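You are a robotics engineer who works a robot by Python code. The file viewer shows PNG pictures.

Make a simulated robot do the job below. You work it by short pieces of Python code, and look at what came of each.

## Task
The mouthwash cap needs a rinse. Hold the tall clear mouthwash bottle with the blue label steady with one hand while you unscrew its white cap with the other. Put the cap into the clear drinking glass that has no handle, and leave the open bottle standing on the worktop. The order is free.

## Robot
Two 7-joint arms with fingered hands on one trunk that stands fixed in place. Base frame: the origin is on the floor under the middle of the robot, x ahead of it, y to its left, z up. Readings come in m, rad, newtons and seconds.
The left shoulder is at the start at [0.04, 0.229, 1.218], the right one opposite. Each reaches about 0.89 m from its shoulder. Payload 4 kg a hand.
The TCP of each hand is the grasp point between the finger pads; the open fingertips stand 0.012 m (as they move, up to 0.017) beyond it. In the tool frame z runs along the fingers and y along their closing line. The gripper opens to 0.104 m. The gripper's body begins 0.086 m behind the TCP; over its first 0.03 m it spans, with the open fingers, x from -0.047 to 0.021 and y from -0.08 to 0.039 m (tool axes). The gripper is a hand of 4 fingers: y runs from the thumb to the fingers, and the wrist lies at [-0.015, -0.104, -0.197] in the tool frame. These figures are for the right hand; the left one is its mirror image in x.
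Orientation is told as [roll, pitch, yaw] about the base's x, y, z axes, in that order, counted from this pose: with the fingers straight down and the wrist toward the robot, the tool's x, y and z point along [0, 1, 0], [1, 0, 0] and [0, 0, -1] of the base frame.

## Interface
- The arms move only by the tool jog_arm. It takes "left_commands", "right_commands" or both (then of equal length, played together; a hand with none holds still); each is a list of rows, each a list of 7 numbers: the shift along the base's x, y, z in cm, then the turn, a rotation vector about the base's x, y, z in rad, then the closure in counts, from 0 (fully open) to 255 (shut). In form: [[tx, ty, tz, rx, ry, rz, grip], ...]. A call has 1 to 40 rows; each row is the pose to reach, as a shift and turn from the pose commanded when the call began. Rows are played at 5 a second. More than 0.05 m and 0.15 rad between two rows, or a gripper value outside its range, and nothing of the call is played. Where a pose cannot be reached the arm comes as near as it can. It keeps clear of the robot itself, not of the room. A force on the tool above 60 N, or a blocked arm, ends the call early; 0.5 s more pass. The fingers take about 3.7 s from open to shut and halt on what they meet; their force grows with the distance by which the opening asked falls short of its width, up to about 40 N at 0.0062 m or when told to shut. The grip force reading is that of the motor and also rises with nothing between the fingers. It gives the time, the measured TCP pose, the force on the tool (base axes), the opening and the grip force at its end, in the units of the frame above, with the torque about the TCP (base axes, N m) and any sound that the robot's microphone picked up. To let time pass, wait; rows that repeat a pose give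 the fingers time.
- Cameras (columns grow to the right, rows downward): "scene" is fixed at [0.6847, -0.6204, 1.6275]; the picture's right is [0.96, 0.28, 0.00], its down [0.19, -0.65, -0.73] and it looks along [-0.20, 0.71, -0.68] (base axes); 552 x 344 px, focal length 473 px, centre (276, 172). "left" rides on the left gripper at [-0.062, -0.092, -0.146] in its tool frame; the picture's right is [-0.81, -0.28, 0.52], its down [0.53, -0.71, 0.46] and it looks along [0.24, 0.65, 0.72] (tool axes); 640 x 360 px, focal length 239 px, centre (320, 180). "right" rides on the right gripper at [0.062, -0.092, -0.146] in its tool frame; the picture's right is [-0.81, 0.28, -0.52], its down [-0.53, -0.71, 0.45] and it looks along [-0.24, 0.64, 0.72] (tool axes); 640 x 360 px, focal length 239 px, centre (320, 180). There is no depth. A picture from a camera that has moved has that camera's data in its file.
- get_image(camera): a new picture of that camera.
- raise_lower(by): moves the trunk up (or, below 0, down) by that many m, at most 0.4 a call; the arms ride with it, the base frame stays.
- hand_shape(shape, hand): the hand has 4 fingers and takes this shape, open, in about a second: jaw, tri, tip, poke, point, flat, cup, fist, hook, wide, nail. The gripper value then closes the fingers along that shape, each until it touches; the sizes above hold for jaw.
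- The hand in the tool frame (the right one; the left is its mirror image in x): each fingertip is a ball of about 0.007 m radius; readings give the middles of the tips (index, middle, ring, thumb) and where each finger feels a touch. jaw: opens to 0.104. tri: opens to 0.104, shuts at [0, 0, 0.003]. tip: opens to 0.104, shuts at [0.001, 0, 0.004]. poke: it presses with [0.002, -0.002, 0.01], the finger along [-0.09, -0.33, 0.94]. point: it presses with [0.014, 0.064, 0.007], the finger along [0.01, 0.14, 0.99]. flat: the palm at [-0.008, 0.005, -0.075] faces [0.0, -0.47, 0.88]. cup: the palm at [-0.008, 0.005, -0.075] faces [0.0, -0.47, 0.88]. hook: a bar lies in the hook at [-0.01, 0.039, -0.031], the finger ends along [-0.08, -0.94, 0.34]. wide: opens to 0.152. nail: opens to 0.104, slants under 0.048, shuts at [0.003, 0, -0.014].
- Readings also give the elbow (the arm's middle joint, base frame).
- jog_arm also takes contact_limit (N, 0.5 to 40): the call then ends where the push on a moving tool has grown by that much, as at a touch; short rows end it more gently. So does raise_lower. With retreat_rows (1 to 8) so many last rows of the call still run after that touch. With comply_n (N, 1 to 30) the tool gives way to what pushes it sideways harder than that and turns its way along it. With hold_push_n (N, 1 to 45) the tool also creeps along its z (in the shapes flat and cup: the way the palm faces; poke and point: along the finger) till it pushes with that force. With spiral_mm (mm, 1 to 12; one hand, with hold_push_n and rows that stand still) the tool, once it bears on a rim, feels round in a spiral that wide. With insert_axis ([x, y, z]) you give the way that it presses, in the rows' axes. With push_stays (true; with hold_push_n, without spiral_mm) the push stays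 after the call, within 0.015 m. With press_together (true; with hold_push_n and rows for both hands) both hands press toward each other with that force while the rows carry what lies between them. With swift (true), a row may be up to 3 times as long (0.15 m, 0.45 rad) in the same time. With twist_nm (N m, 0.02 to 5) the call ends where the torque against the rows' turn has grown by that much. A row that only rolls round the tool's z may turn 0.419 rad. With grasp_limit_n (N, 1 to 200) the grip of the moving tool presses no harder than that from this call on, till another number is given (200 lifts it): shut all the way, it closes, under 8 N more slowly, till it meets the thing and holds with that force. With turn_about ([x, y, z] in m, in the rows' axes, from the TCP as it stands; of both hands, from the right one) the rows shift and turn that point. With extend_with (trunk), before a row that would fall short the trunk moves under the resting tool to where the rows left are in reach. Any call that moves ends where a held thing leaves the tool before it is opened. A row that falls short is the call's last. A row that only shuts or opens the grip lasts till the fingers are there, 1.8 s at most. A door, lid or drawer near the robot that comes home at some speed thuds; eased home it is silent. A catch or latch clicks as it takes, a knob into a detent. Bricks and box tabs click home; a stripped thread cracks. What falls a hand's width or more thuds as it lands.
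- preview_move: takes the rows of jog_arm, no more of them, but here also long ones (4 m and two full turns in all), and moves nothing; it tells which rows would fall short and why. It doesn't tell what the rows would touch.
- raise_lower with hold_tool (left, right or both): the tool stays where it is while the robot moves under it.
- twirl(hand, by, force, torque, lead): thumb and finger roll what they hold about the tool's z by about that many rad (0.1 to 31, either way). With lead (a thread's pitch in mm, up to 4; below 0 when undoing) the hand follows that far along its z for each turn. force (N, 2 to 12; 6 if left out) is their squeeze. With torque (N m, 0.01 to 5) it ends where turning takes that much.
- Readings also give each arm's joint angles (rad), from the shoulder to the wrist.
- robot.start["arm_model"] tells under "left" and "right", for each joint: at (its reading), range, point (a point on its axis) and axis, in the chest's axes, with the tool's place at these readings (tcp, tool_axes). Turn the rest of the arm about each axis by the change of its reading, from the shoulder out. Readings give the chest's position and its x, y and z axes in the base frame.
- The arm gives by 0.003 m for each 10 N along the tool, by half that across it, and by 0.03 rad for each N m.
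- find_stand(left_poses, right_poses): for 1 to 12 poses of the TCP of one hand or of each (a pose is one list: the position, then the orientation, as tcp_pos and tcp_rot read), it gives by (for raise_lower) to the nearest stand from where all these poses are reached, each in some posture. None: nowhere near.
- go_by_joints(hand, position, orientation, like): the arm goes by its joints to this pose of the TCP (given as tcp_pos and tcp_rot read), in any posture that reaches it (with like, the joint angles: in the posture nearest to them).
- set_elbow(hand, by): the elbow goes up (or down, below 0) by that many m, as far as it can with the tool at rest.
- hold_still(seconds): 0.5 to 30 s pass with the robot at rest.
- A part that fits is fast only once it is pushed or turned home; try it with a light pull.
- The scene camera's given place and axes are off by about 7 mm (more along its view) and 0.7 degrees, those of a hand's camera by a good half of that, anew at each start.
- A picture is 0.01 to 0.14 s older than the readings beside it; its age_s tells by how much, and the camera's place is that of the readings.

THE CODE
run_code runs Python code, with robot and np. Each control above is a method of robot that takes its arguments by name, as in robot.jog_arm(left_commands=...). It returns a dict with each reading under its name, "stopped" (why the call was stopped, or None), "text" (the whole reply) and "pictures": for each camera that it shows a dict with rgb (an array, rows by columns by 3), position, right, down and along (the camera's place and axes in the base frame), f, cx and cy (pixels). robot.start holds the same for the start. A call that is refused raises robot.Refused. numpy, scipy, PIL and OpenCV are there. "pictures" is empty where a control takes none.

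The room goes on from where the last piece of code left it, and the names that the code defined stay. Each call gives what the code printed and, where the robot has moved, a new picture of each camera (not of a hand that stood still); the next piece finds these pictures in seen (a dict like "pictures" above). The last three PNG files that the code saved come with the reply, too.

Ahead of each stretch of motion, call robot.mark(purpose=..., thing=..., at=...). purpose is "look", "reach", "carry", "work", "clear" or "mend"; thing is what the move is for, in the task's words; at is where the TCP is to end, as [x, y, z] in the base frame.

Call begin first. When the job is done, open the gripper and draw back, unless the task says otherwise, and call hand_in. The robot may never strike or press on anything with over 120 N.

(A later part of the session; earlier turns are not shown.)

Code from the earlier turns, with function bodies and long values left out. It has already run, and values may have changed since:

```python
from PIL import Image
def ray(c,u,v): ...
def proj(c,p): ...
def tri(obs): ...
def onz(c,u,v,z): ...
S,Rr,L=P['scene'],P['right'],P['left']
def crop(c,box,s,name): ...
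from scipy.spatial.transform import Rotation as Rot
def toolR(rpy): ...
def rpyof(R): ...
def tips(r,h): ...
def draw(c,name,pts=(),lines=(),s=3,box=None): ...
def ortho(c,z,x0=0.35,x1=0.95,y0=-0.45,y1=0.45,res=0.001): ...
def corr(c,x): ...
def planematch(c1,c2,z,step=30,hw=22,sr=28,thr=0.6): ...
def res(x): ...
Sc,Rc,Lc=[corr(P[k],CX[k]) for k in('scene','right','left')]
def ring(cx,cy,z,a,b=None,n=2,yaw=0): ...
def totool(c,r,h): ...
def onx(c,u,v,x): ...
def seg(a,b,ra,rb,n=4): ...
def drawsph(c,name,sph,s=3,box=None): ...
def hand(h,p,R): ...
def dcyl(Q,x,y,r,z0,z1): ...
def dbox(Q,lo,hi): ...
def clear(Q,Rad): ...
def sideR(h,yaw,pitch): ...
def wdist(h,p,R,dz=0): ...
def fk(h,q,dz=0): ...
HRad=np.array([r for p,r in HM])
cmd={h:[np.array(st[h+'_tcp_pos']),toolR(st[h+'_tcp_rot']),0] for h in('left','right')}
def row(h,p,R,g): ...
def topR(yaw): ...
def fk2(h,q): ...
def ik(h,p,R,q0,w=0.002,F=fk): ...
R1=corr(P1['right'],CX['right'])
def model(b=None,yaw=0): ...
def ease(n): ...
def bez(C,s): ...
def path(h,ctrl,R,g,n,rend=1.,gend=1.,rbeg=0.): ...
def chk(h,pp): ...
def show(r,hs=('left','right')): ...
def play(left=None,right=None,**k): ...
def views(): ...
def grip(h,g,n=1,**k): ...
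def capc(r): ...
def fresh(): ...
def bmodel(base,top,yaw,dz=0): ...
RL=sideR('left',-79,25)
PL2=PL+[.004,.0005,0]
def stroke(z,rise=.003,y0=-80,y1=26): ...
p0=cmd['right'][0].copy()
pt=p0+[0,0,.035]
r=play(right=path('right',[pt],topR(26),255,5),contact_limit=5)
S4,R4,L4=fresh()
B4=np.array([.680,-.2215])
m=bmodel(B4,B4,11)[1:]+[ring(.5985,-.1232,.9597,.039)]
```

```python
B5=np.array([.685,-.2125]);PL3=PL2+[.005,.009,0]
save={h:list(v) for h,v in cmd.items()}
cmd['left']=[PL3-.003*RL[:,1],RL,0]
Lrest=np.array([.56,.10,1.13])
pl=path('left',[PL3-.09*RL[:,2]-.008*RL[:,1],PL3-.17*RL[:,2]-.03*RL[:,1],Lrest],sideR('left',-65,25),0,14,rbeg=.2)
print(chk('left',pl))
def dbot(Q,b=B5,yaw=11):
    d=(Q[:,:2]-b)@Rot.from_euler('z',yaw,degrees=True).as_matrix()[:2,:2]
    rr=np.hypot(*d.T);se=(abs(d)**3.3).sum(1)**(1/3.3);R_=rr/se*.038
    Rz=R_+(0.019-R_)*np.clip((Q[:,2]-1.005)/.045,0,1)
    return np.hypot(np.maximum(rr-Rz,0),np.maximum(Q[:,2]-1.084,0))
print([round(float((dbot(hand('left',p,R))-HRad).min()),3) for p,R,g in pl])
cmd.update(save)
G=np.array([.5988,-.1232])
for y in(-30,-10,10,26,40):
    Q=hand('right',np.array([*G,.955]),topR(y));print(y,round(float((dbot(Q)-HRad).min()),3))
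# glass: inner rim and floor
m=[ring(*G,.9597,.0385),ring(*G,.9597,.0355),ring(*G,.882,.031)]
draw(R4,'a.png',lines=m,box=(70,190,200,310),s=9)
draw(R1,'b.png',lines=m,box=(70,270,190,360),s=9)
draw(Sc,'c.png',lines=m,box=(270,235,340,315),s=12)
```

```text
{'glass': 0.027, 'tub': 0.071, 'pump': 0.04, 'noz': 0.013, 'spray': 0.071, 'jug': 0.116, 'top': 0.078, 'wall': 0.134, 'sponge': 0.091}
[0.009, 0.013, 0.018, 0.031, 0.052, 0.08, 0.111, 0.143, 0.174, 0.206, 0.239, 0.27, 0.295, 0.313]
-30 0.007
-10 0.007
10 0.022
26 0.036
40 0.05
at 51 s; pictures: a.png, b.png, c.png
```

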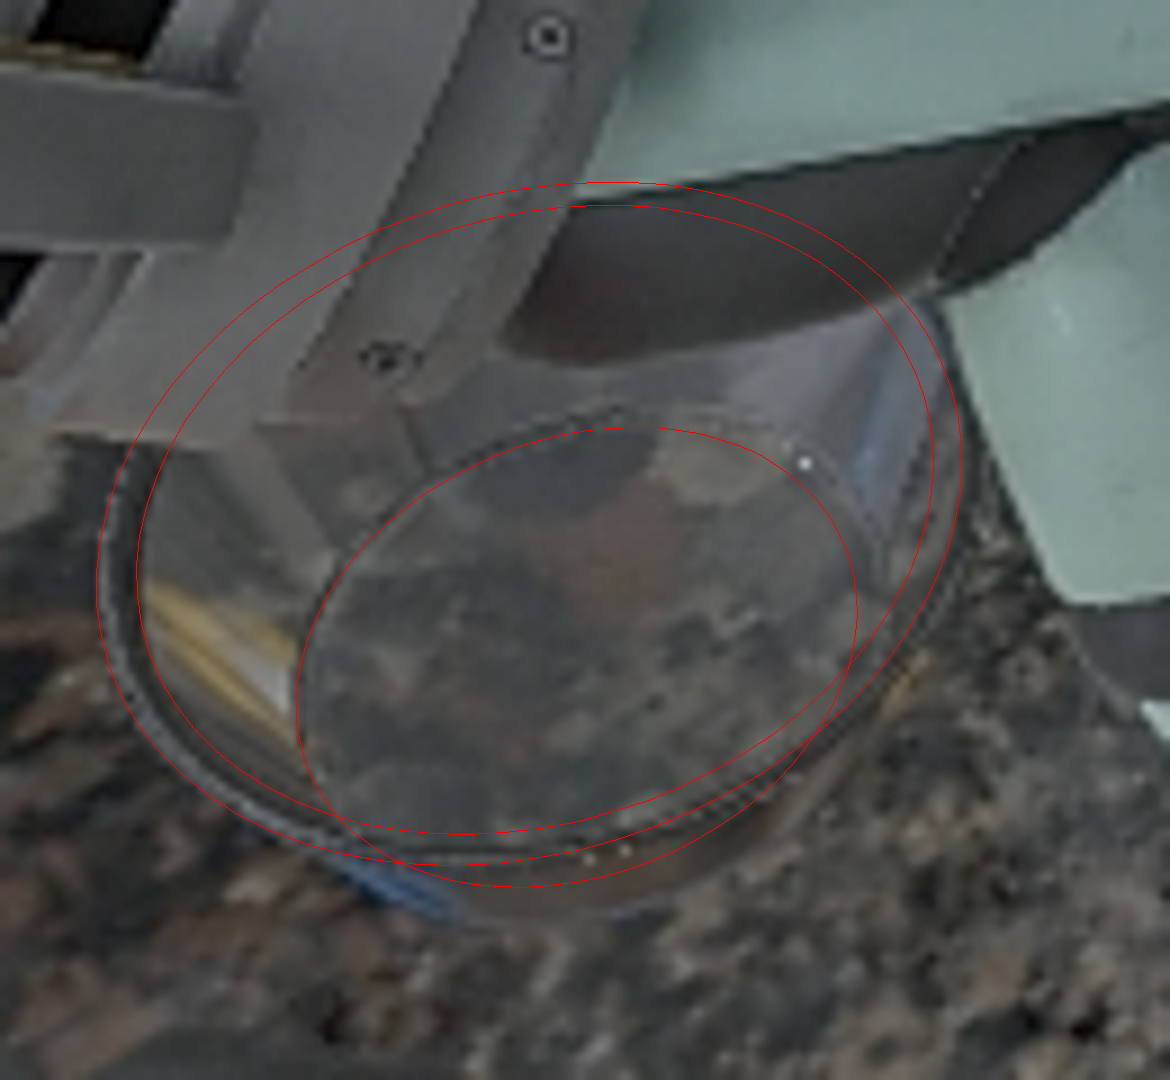

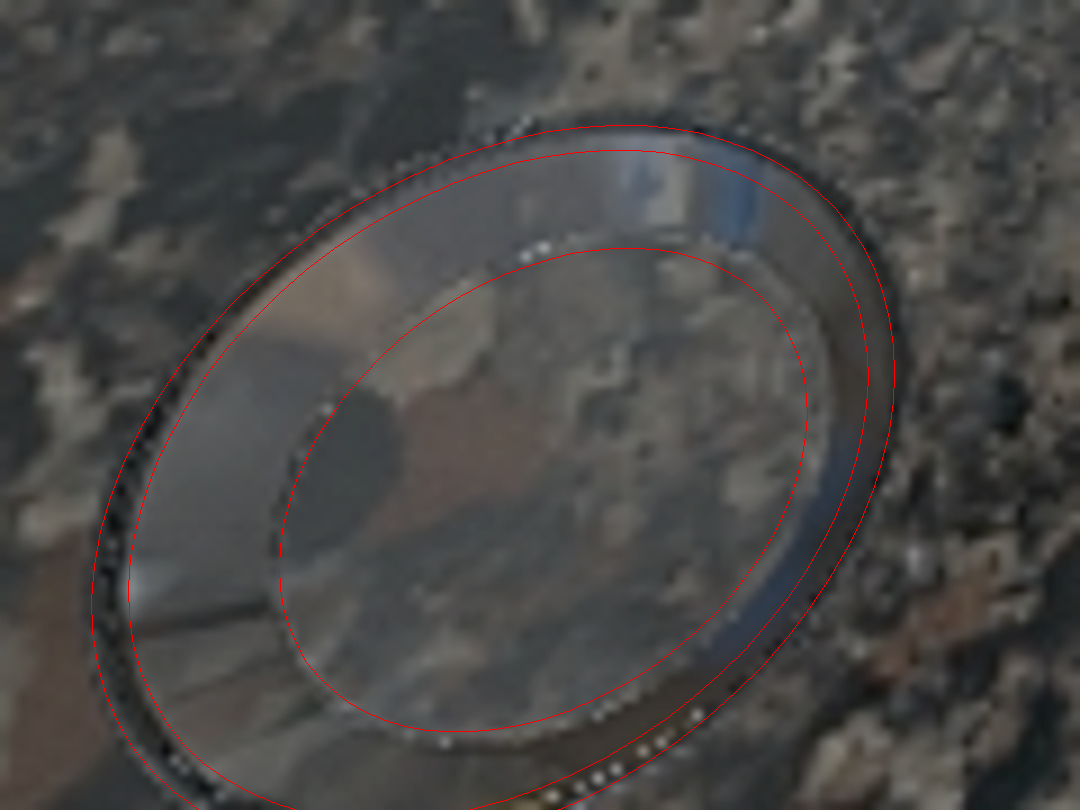

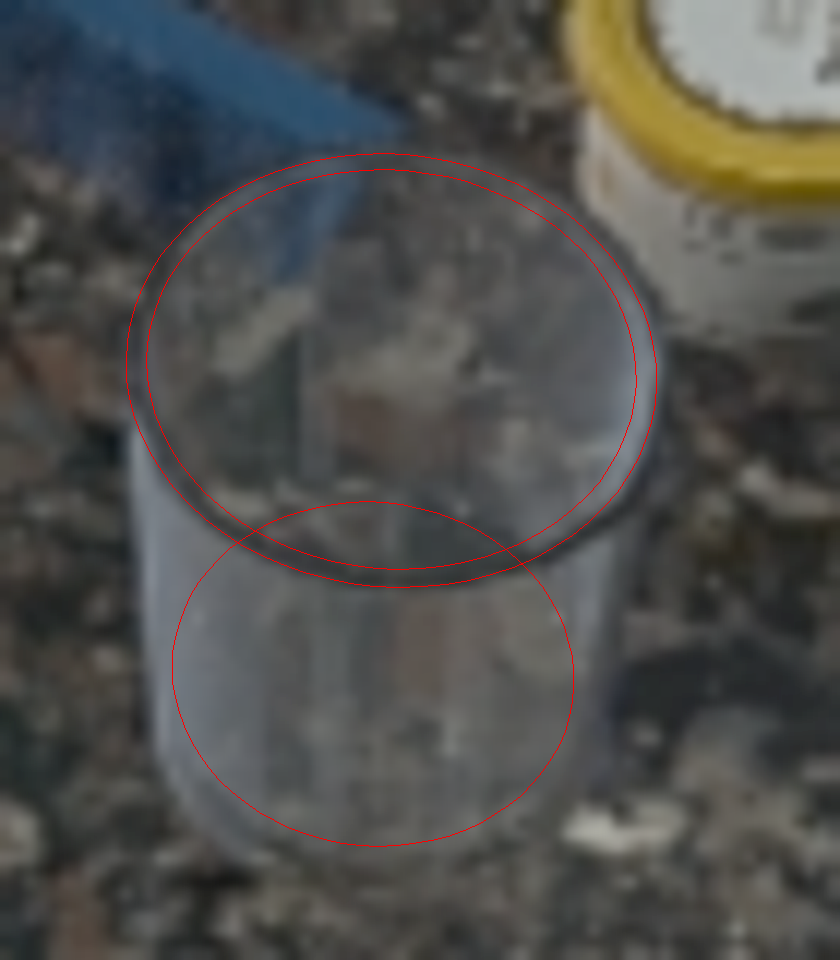

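```python
robot.mark(purpose='carry',thing='open mouthwash bottle',at=PL3.tolist())
PL3=PL2+[.005,.009,-.0005]
r=play(left=path('left',[PL2+[0,0,.006],PL3+[0,0,.006],PL3],RL,255,5));show(r,('left',))
if not r['stopped'] and r['left_contact_force'][2]>-3:
    robot.mark(purpose='clear',thing='open mouthwash bottle',at=Lrest.tolist())
    r=play(left=[(PL3,RL,45),(PL3-.001*RL[:,1],RL,20),(PL3-.002*RL[:,1],RL,0),(PL3-.003*RL[:,1],RL,0)]);show(r)
S4,R4,L4=fresh();m=bmodel(B5,B5,11)[1:]
draw(R4,'a.png',lines=m,box=(50,120,380,340),s=4)
draw(S4,'b.png',lines=m,box=(250,200,460,344),s=6)
```

```text
stopped: None clock 52.9
left_tcp_pos: [0.6866, -0.2041, 0.9797]
left_tcp_rot: [-1.132, -0.003, 0.194]
left_contact_force: [0.3, -0.3, 3.4]
left_wrist_torque: [0.02, -0.02, -0.02]
left_finger_gap: 0.0729
left_gripper_force: 30.0
left_fingertips: [[-0.0062, 0.0354, 0.0035], [0.0108, 0.0351, 0.0037], [0.0282, 0.0339, 0.0003], [0.001, -0.0447, 0.005]]
left_touch: [[-0.0056, 0.0318, 0.0051], [0.0102, 0.0301, 0.0036], [0.0269, 0.0305, 0.0007], [0.0008, -0.0399, 0.0051]]
left_joint angles: [0.984, 0.003, -1.101, 1.157, 0.3, -0.534, 1.862]
left_elbow: [0.3325, 0.2033, 1.0381]
left joints allow a turn about the tool's z of: [1.047, -1.396]
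stopped: None clock 55.3
left_tcp_pos: [0.6824, -0.2047, 0.9775]
left_tcp_rot: [-1.132, -0.002, 0.195]
left_contact_force: [0.2, 0.2, 0.4]
left_wrist_torque: [-0.02, 0.0, 0.03]
left_finger_gap: 0.0943
left_gripper_force: 0.2
left_fingertips: [[-0.0068, 0.0583, 0.003], [0.0108, 0.0593, 0.004], [0.0282, 0.0601, 0.0006], [0.0004, -0.0591, 0.001]]
left_joint angles: [0.977, 0.005, -1.098, 1.169, 0.291, -0.543, 1.866]
left_elbow: [0.3356, 0.2029, 1.0381]
right_tcp_pos: [0.68, -0.222, 1.1216]
right_tcp_rot: [0.001, -0.001, 0.45]
right_contact_force: [-0.7, -0.4, 0.0]
right_wrist_torque: [0.0, 0.06, -0.01]
right_finger_gap: 0.0307
right_gripper_force: 10.6
right_fingertips: [[0.0085, 0.0214, 0.0038], [-0.0077, 0.0215, 0.0037], [-0.025, -0.0045, -0.0652], [0.001, -0.0246, 0.0031]]
right_touch: [[0.0071, 0.0171, 0.0044], [-0.0069, 0.0188, 0.0034], -, [-0.0014, -0.0197, 0.003]]
right_joint angles: [1.953, 0.731, -1.871, 1.382, -1.414, 0.937, -2.941]
right_elbow: [0.298, -0.4379, 1.3124]
left joints allow a turn about the tool's z of: [1.047, -1.396]
at 57 s; pictures: scene, left, a.png, b.png
```

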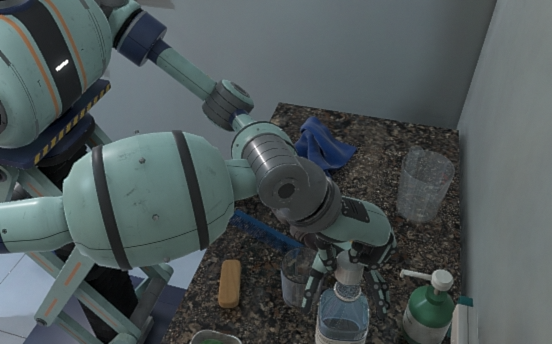

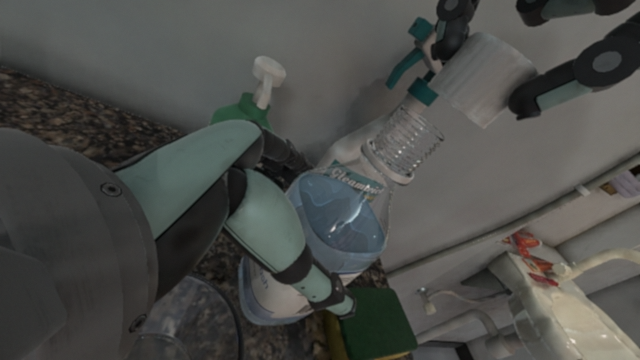

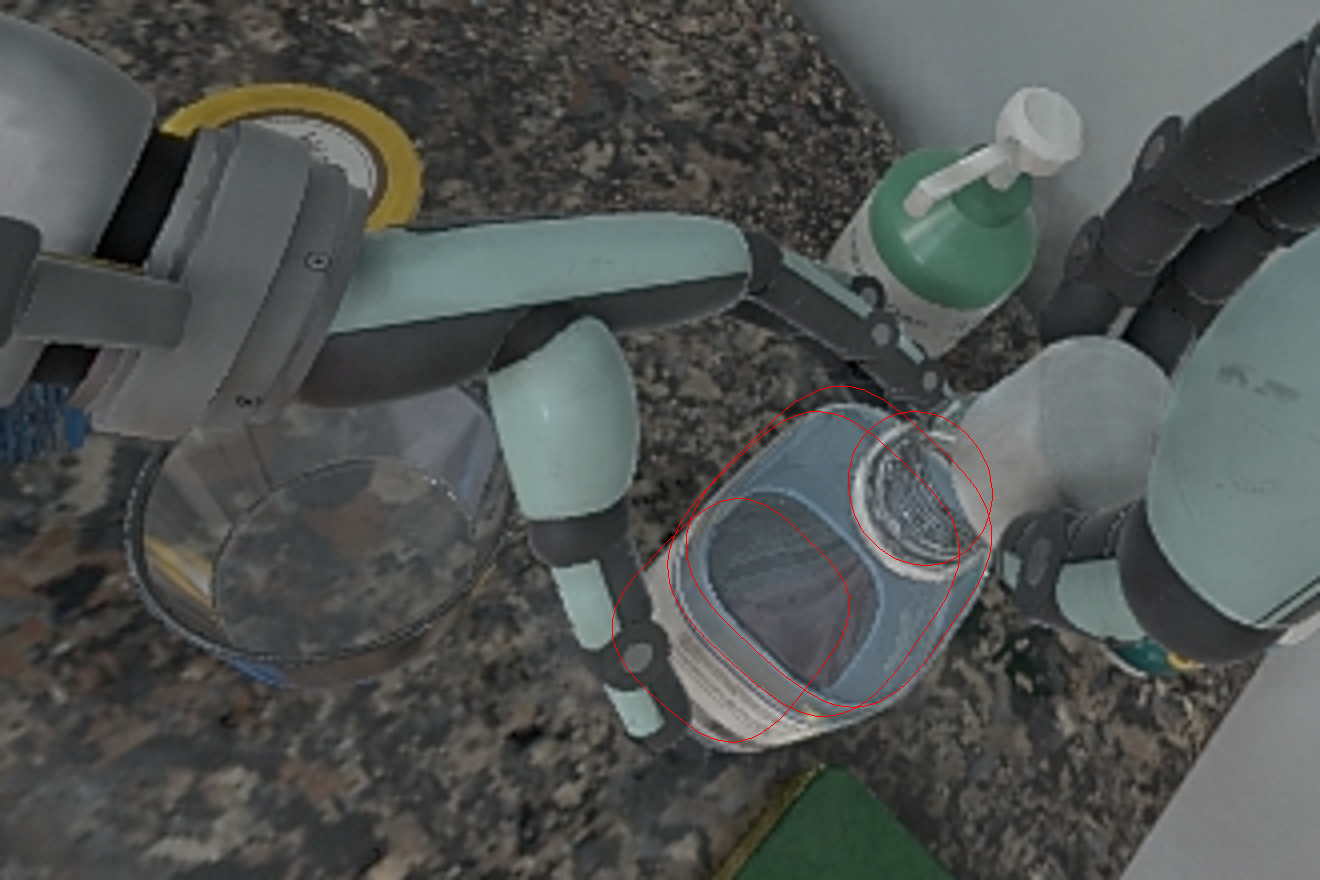

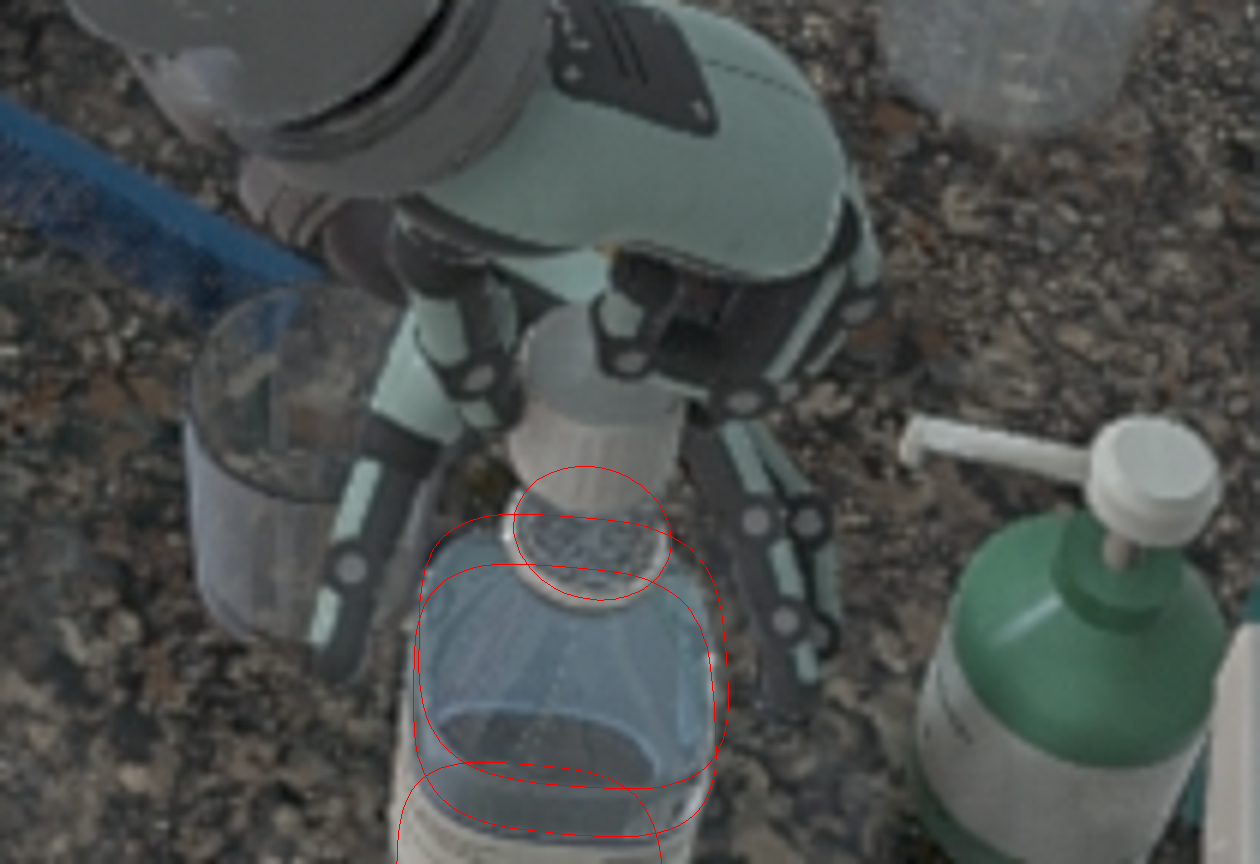

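```python
LT,ST=totool(L4,r,'right'),totool(S4,r,'right')
for n_,c,u,v,x in[('thIP',LT,607,62,.008),('thnail',LT,530,117,0.003),('mPIP',ST,250+860/6,200+310/6,-.02),('mDIP',ST,250+787/6,200+392/6,-.016)]: print(n_,onx(c,u*3,v*3,x))
B5=np.array([.6835,-.214]);G=np.array([.5998,-.1236])
n=19
pl=path('left',[PL3-.09*RL[:,2]-.008*RL[:,1],PL3-.17*RL[:,2]-.03*RL[:,1],Lrest],sideR('left',-65,25),0,15,rbeg=.2);pl+=[pl[-1]]*(n-15)
RG=topR(26);PG=np.array([*G,.99])-.001*RG[:,1]
p0=cmd['right'][0].copy()
pr=[(p0,RG,255)]*7+path('right',[[*PG[:2],1.135],[*PG[:2],1.10],PG],RG,255,12)
print([round(float((np.linalg.norm(hand('left',*a[:2])[:,None]-hand('right',*b[:2])[None],axis=2)-HRad[:,None]-HRad[None]).min()),3) for a,b in zip(pl,pr)])
print([round(float((dbot(hand('right',p,R),B5)-HRad).min()),3) for p,R,g in pr])
t=robot.preview_move(left_commands=[row('left',*x) for x in pl],right_commands=[row('right',*x) for x in pr])['text'];print(t)
if 'every row' in t:
    robot.mark(purpose='carry',thing='white cap',at=PG.tolist())
    r=play(left=pl,right=pr);show(r)
    S4,R4,L4=fresh();m=[ring(*G,.9597,.0385),ring(*G,.9597,.036)]+bmodel(B5,B5,11)[1:];tp_=list(tips(r,'right'))
    draw(R4,'a.png',pts=tp_,lines=m,box=(200,130,420,340),s=5)
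    draw(S4,'b.png',pts=tp_,lines=m,box=(240,180,450,344),s=6)
    draw(L4,'c.png',pts=tp_,lines=m,box=(240,120,520,360),s=4)
```

```text
thIP [ 0.008 -0.033 -0.019]
thnail [ 0.003 -0.03   0.007]
mPIP [-0.02   0.047 -0.039]
mDIP [-0.016  0.038 -0.007]
[0.091, 0.092, 0.093, 0.096, 0.099, 0.105, 0.117, 0.123, 0.128, 0.134, 0.143, 0.156, 0.172, 0.184, 0.18, 0.169, 0.162, 0.157, 0.155]
[0.039, 0.039, 0.039, 0.039, 0.039, 0.039, 0.039, 0.038, 0.036, 0.036, 0.041, 0.047, 0.053, 0.057, 0.058, 0.056, 0.052, 0.046, 0.044]
every row is in reach
left fingertips at the last pose, as now bent (base frame): [[0.613, 0.12, 1.134], [0.611, 0.126, 1.118], [0.607, 0.137, 1.104], [0.505, 0.074, 1.129]]
right fingertips at the last pose, as now bent (base frame): [[0.614, -0.107, 0.986], [0.622, -0.122, 0.986], [0.606, -0.148, 1.055], [0.577, -0.134, 0.987]]
stopped: None clock 63.0
left_tcp_pos: [0.5571, 0.0999, 1.1277]
left_tcp_rot: [-1.13, -0.002, 0.435]
left_contact_force: [0.1, -0.9, -0.3]
left_wrist_torque: [-0.04, 0.02, 0.0]
left_finger_gap: 0.0943
left_gripper_force: 0.0
left_fingertips: [[-0.0068, 0.0583, 0.003], [0.0108, 0.0593, 0.004], [0.0282, 0.0601, 0.0006], [0.0004, -0.0591, 0.001]]
left_joint angles: [0.853, 0.885, -0.78, 2.293, 0.522, -1.049, 2.084]
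left_elbow: [0.2325, 0.4829, 1.0829]
right_tcp_pos: [0.5991, -0.1228, 0.9886]
right_tcp_rot: [0.001, 0.001, 0.451]
right_contact_force: [-0.3, -0.8, 0.0]
right_wrist_torque: [-0.02, -0.03, 0.01]
right_finger_gap: 0.0305
right_gripper_force: 11.1
right_fingertips: [[0.0085, 0.0214, 0.0038], [-0.0091, 0.0223, 0.0033], [-0.025, -0.0045, -0.0652], [0.001, -0.0246, 0.0031]]
right_touch: [[0.0066, 0.0177, 0.0042], [-0.0085, 0.0181, 0.0036], -, [-0.0013, -0.0174, 0.0028]]
right_joint angles: [1.861, 0.688, -2.033, 1.799, -1.923, 0.756, -2.276]
right_elbow: [0.3149, -0.4275, 1.2884]
left joints allow a turn about the tool's z of: [6.283, -1.571]
right joints allow a turn about the tool's z of: [2.967, -0.349]
at 64 s; pictures: scene, right, left, a.png, b.png, c.png
```

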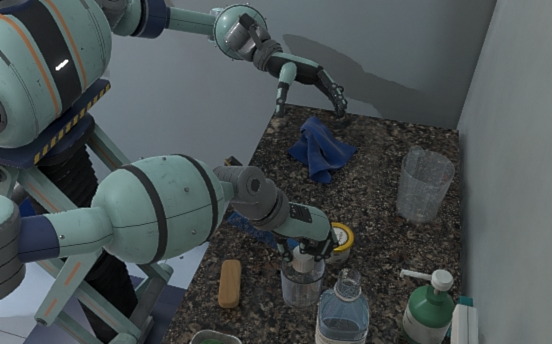

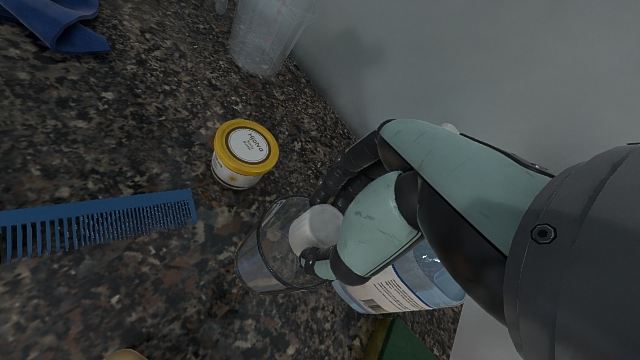

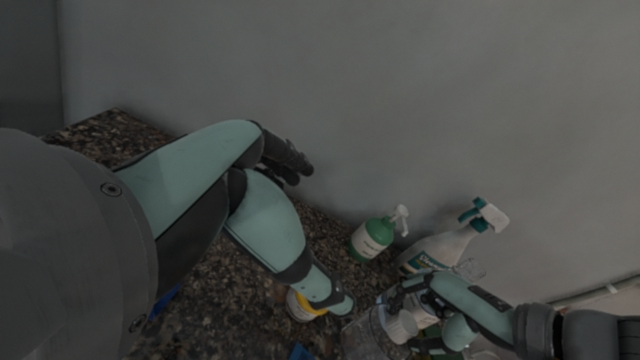

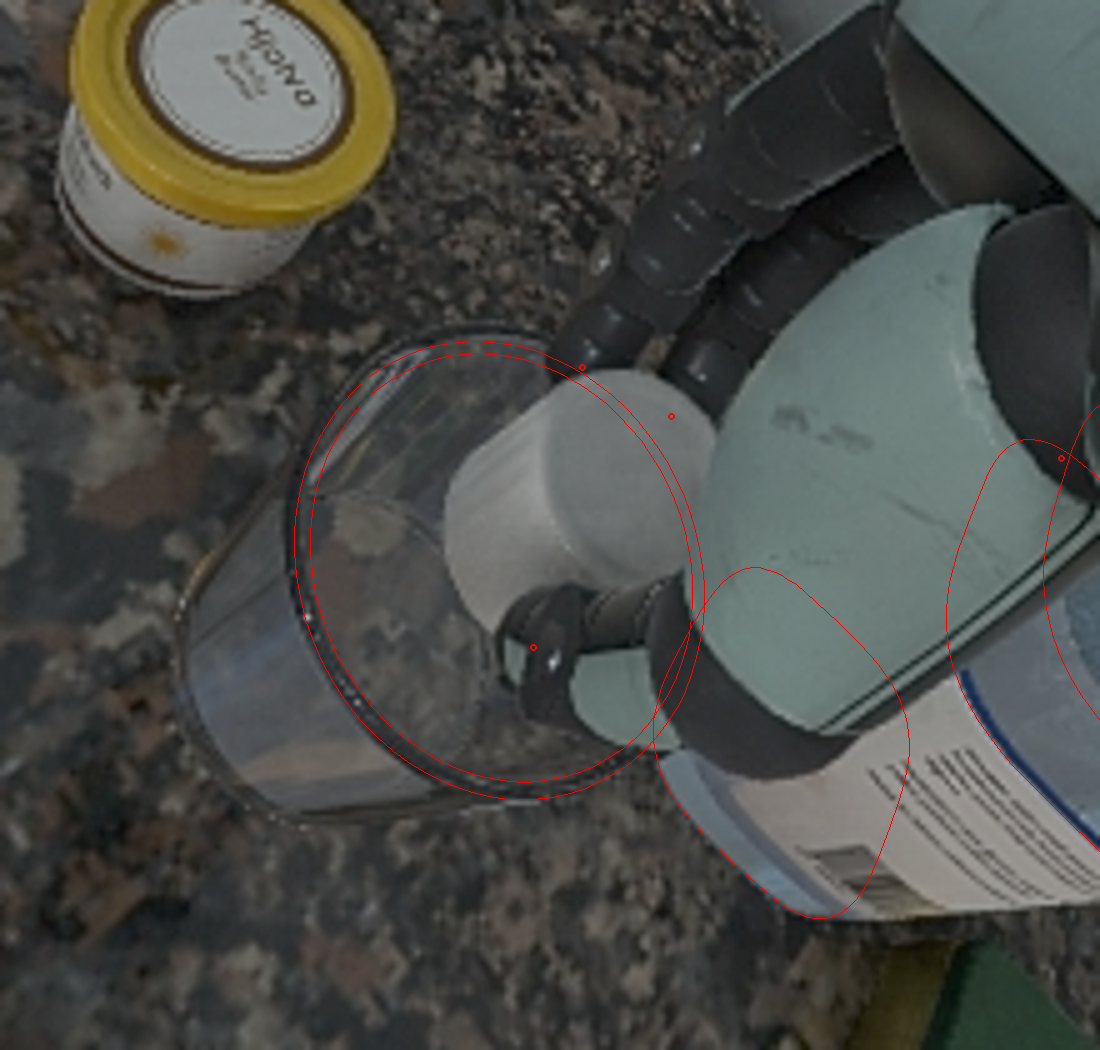

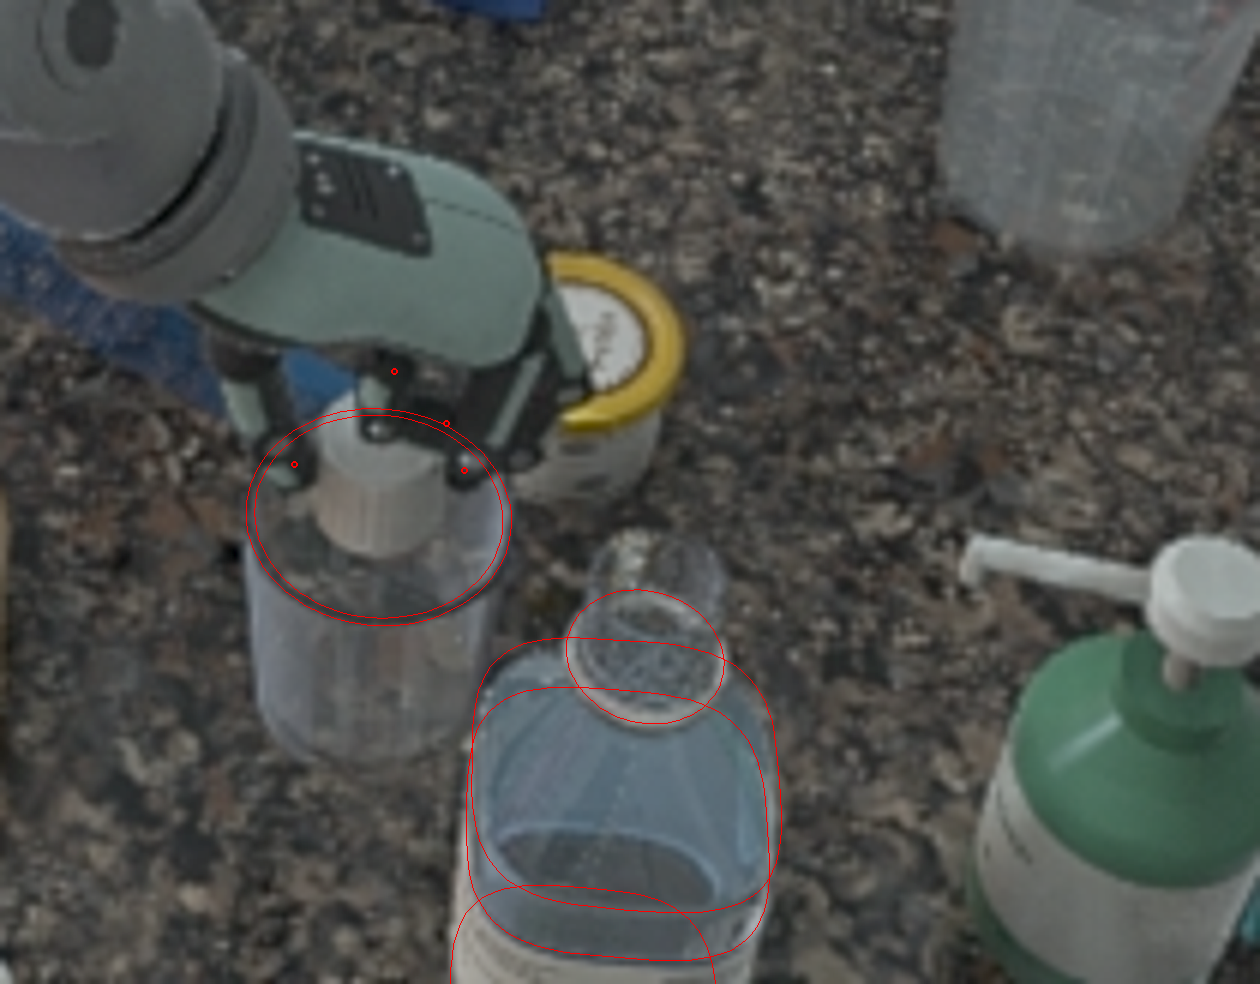

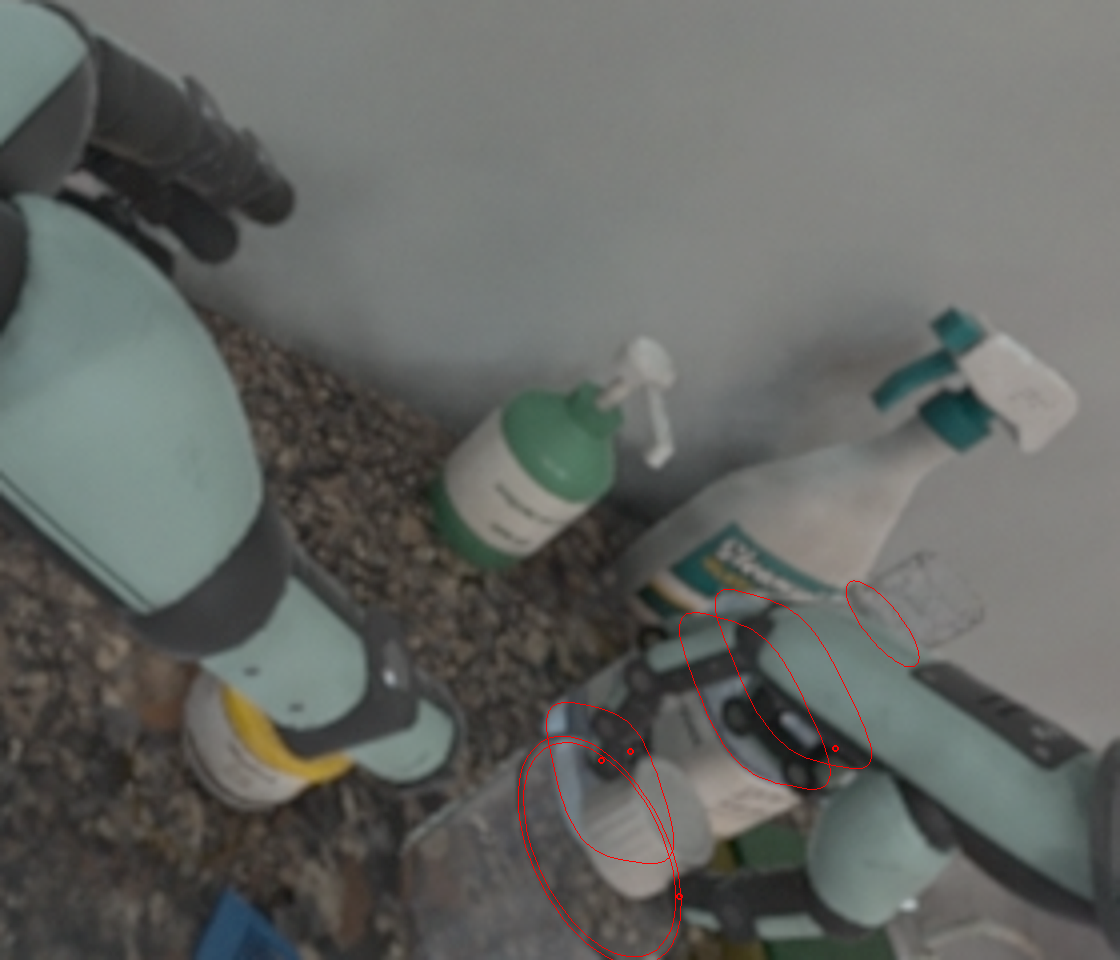

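```python
PD=np.array([.5998,-.1235,.9655])
robot.mark(purpose='carry',thing='white cap',at=PD.tolist())
r=play(right=path('right',[PD],RG,255,4),contact_limit=3);show(r,('right',))
if r['right_tcp_pos'][2]<.975:
    robot.mark(purpose='clear',thing='white cap',at=PD.tolist())
    r=grip('right',155,2);show(r,('right',))
S4,R4,L4=fresh();m=[ring(*G,.9597,.0385)]
draw(R4,'a.png',lines=m,box=(200,130,420,340),s=5)
draw(S4,'b.png',lines=m,box=(240,180,450,344),s=6)
```

```text
stopped: None clock 66.2
right_tcp_pos: [0.5989, -0.1243, 0.9661]
right_tcp_rot: [0.001, 0.001, 0.451]
right_contact_force: [0.7, 0.3, 0.7]
right_wrist_torque: [-0.05, -0.03, -0.01]
right_finger_gap: 0.0305
right_gripper_force: 10.4
right_fingertips: [[0.0085, 0.0214, 0.0038], [-0.0091, 0.0223, 0.0033], [-0.025, -0.0045, -0.0652], [0.001, -0.0246, 0.0031]]
right_touch: [[0.005, 0.017, 0.0045], [-0.0079, 0.0187, 0.0033], -, [-0.0009, -0.0181, 0.0034]]
right_joint angles: [1.808, 0.682, -2.037, 1.789, -1.986, 0.733, -2.244]
right_elbow: [0.3192, -0.4268, 1.2756]
right joints allow a turn about the tool's z of: [2.967, -0.349]
stopped: None clock 68.0
right_tcp_pos: [0.5998, -0.1238, 0.9665]
right_tcp_rot: [0.0, -0.002, 0.453]
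right_contact_force: [-0.3, 0.3, 1.2]
right_mean force: [-0.48, 0.03, 0.85]
right_wrist_torque: [0.0, -0.06, 0.03]
right_finger_gap: 0.0395
right_gripper_force: 0.2
right_fingertips: [[0.0085, 0.0263, 0.0039], [-0.0094, 0.0274, 0.0039], [-0.025, -0.0045, -0.0652], [0.0, -0.0263, 0.003]]
right_touch: [-, [-0.0098, 0.0364, 0.006], -, [0.0028, -0.0347, 0.0053]]
right_joint angles: [1.81, 0.684, -2.037, 1.789, -1.986, 0.733, -2.244]
right_elbow: [0.3179, -0.427, 1.2743]
right joints allow a turn about the tool's z of: [2.967, -0.349]
at 69 s; pictures: scene, right, a.png, b.png
```

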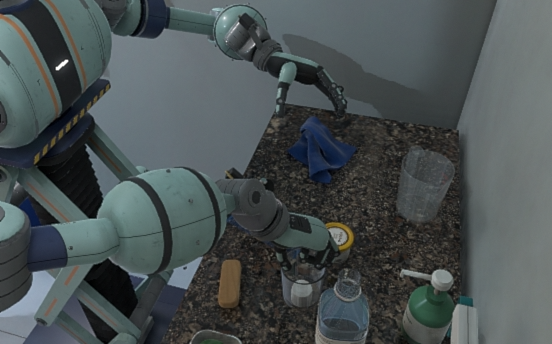

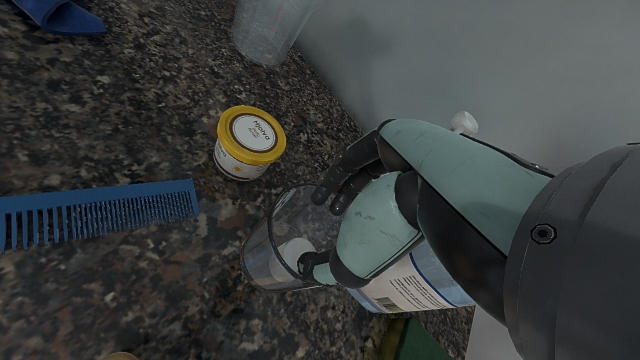

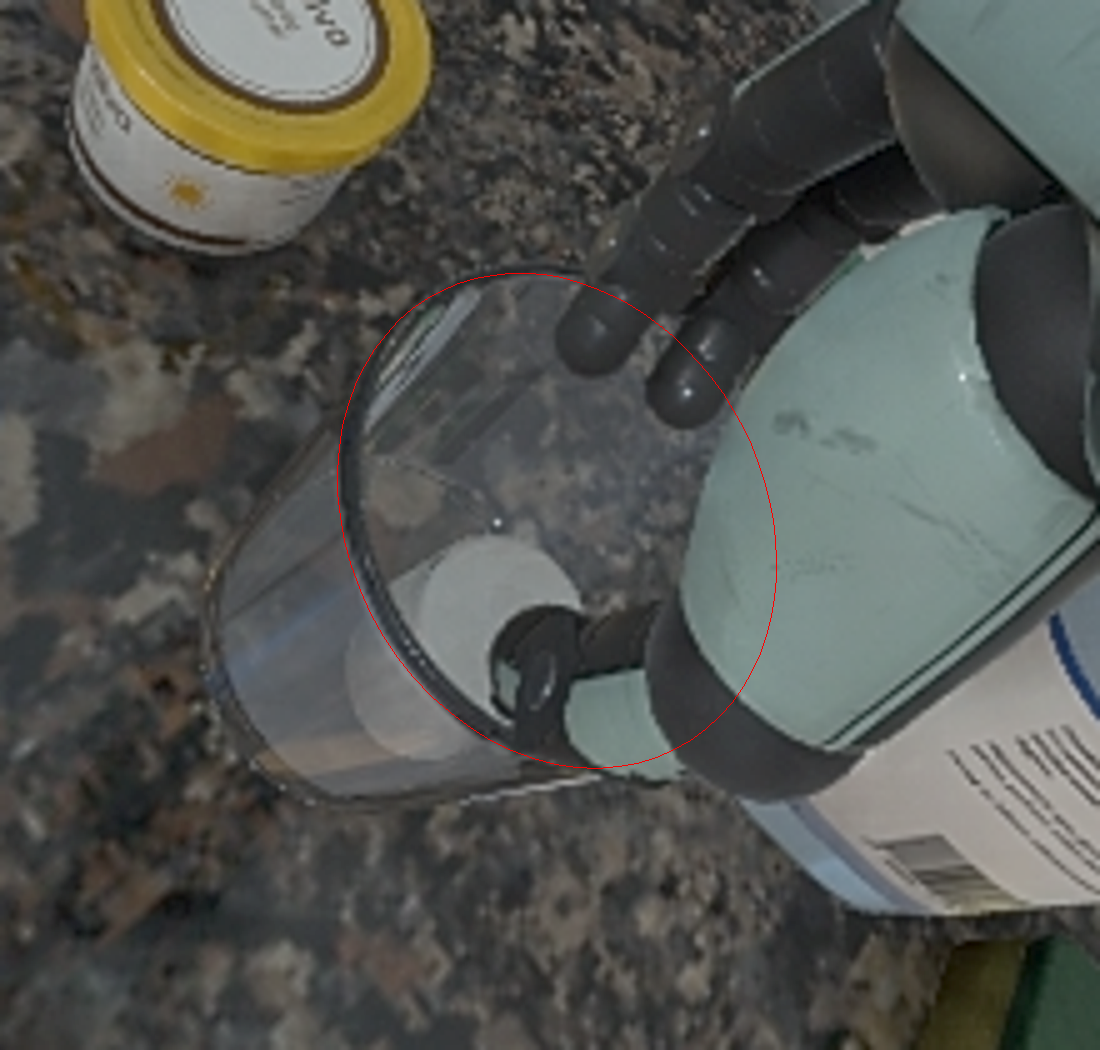

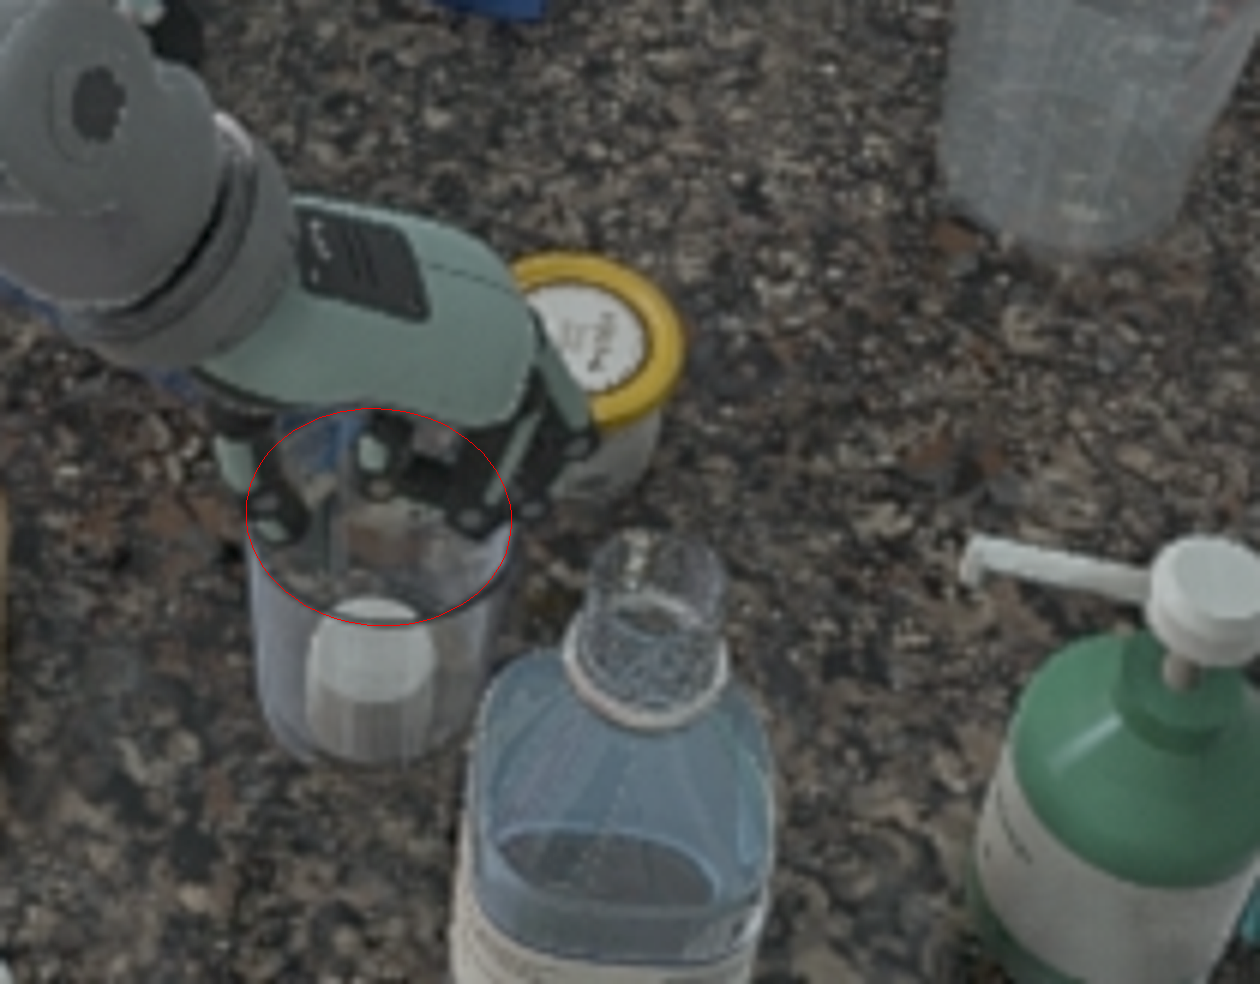

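```python
Rrest=np.array([.50,-.19,1.15])
pr=path('right',[PD+[0,0,.06],PD+[-.01,0,.14],Rrest],topR(20),155,11,rbeg=.3)
pr=[(p,R,155 if p[2]<1.02 else 0) for p,R,g in pr]
print([round(float((dbot(hand('right',p,R),B5)-HRad).min()),3) for p,R,g in pr])
t=robot.preview_move(right_commands=[row('right',*x) for x in pr])['text'];print(t)
if 'every row' in t:
    robot.mark(purpose='clear',thing='white cap in the drinking glass',at=Rrest.tolist())
    r=play(right=pr);show(r)
    S4,R4,L4=fresh()
    Image.fromarray(np.hstack([S['rgb'][90:,160:490],S4['rgb'][90:,160:490]])).resize((1980,762),Image.BICUBIC).save('b.png')
    draw(R4,'a.png',box=(100,60,400,300),s=4)
```

```text
[0.042, 0.044, 0.046, 0.053, 0.056, 0.057, 0.059, 0.067, 0.082, 0.098, 0.11]
every row is in reach
right fingertips at the last pose, as now bent (base frame): [[0.521, -0.173, 1.146], [0.53, -0.19, 1.147], [0.505, -0.215, 1.215], [0.473, -0.201, 1.147]]
stopped: None clock 74.3
left_tcp_pos: [0.5572, 0.1, 1.1279]
left_tcp_rot: [-1.13, -0.002, 0.435]
left_contact_force: [1.1, -0.4, -0.3]
left_wrist_torque: [0.03, 0.02, -0.02]
left_finger_gap: 0.0943
left_gripper_force: 0.1
left_fingertips: [[-0.0068, 0.0583, 0.003], [0.0108, 0.0593, 0.004], [0.0282, 0.0601, 0.0006], [0.0004, -0.0591, 0.001]]
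left_joint angles: [0.855, 0.885, -0.78, 2.292, 0.522, -1.049, 2.084]
left_elbow: [0.2325, 0.4829, 1.0829]
right_tcp_pos: [0.4994, -0.1911, 1.1494]
right_tcp_rot: [0.003, 0.002, 0.352]
right_contact_force: [0.4, -0.2, -0.1]
right_wrist_torque: [0.01, 0.02, 0.0]
right_finger_gap: 0.097
right_gripper_force: 0.1
right_fingertips: [[0.0091, 0.0582, 0.0033], [-0.0087, 0.0584, 0.0042], [-0.0249, -0.0073, -0.0561], [-0.0008, -0.0593, 0.001]]
right_joint angles: [2.238, 1.002, -1.932, 2.133, -1.635, 1.089, -2.313]
right_elbow: [0.2107, -0.5008, 1.3378]
right joints allow a turn about the tool's z of: [5.76, -0.349]
at 76 s; pictures: scene, right, b.png, a.png
```

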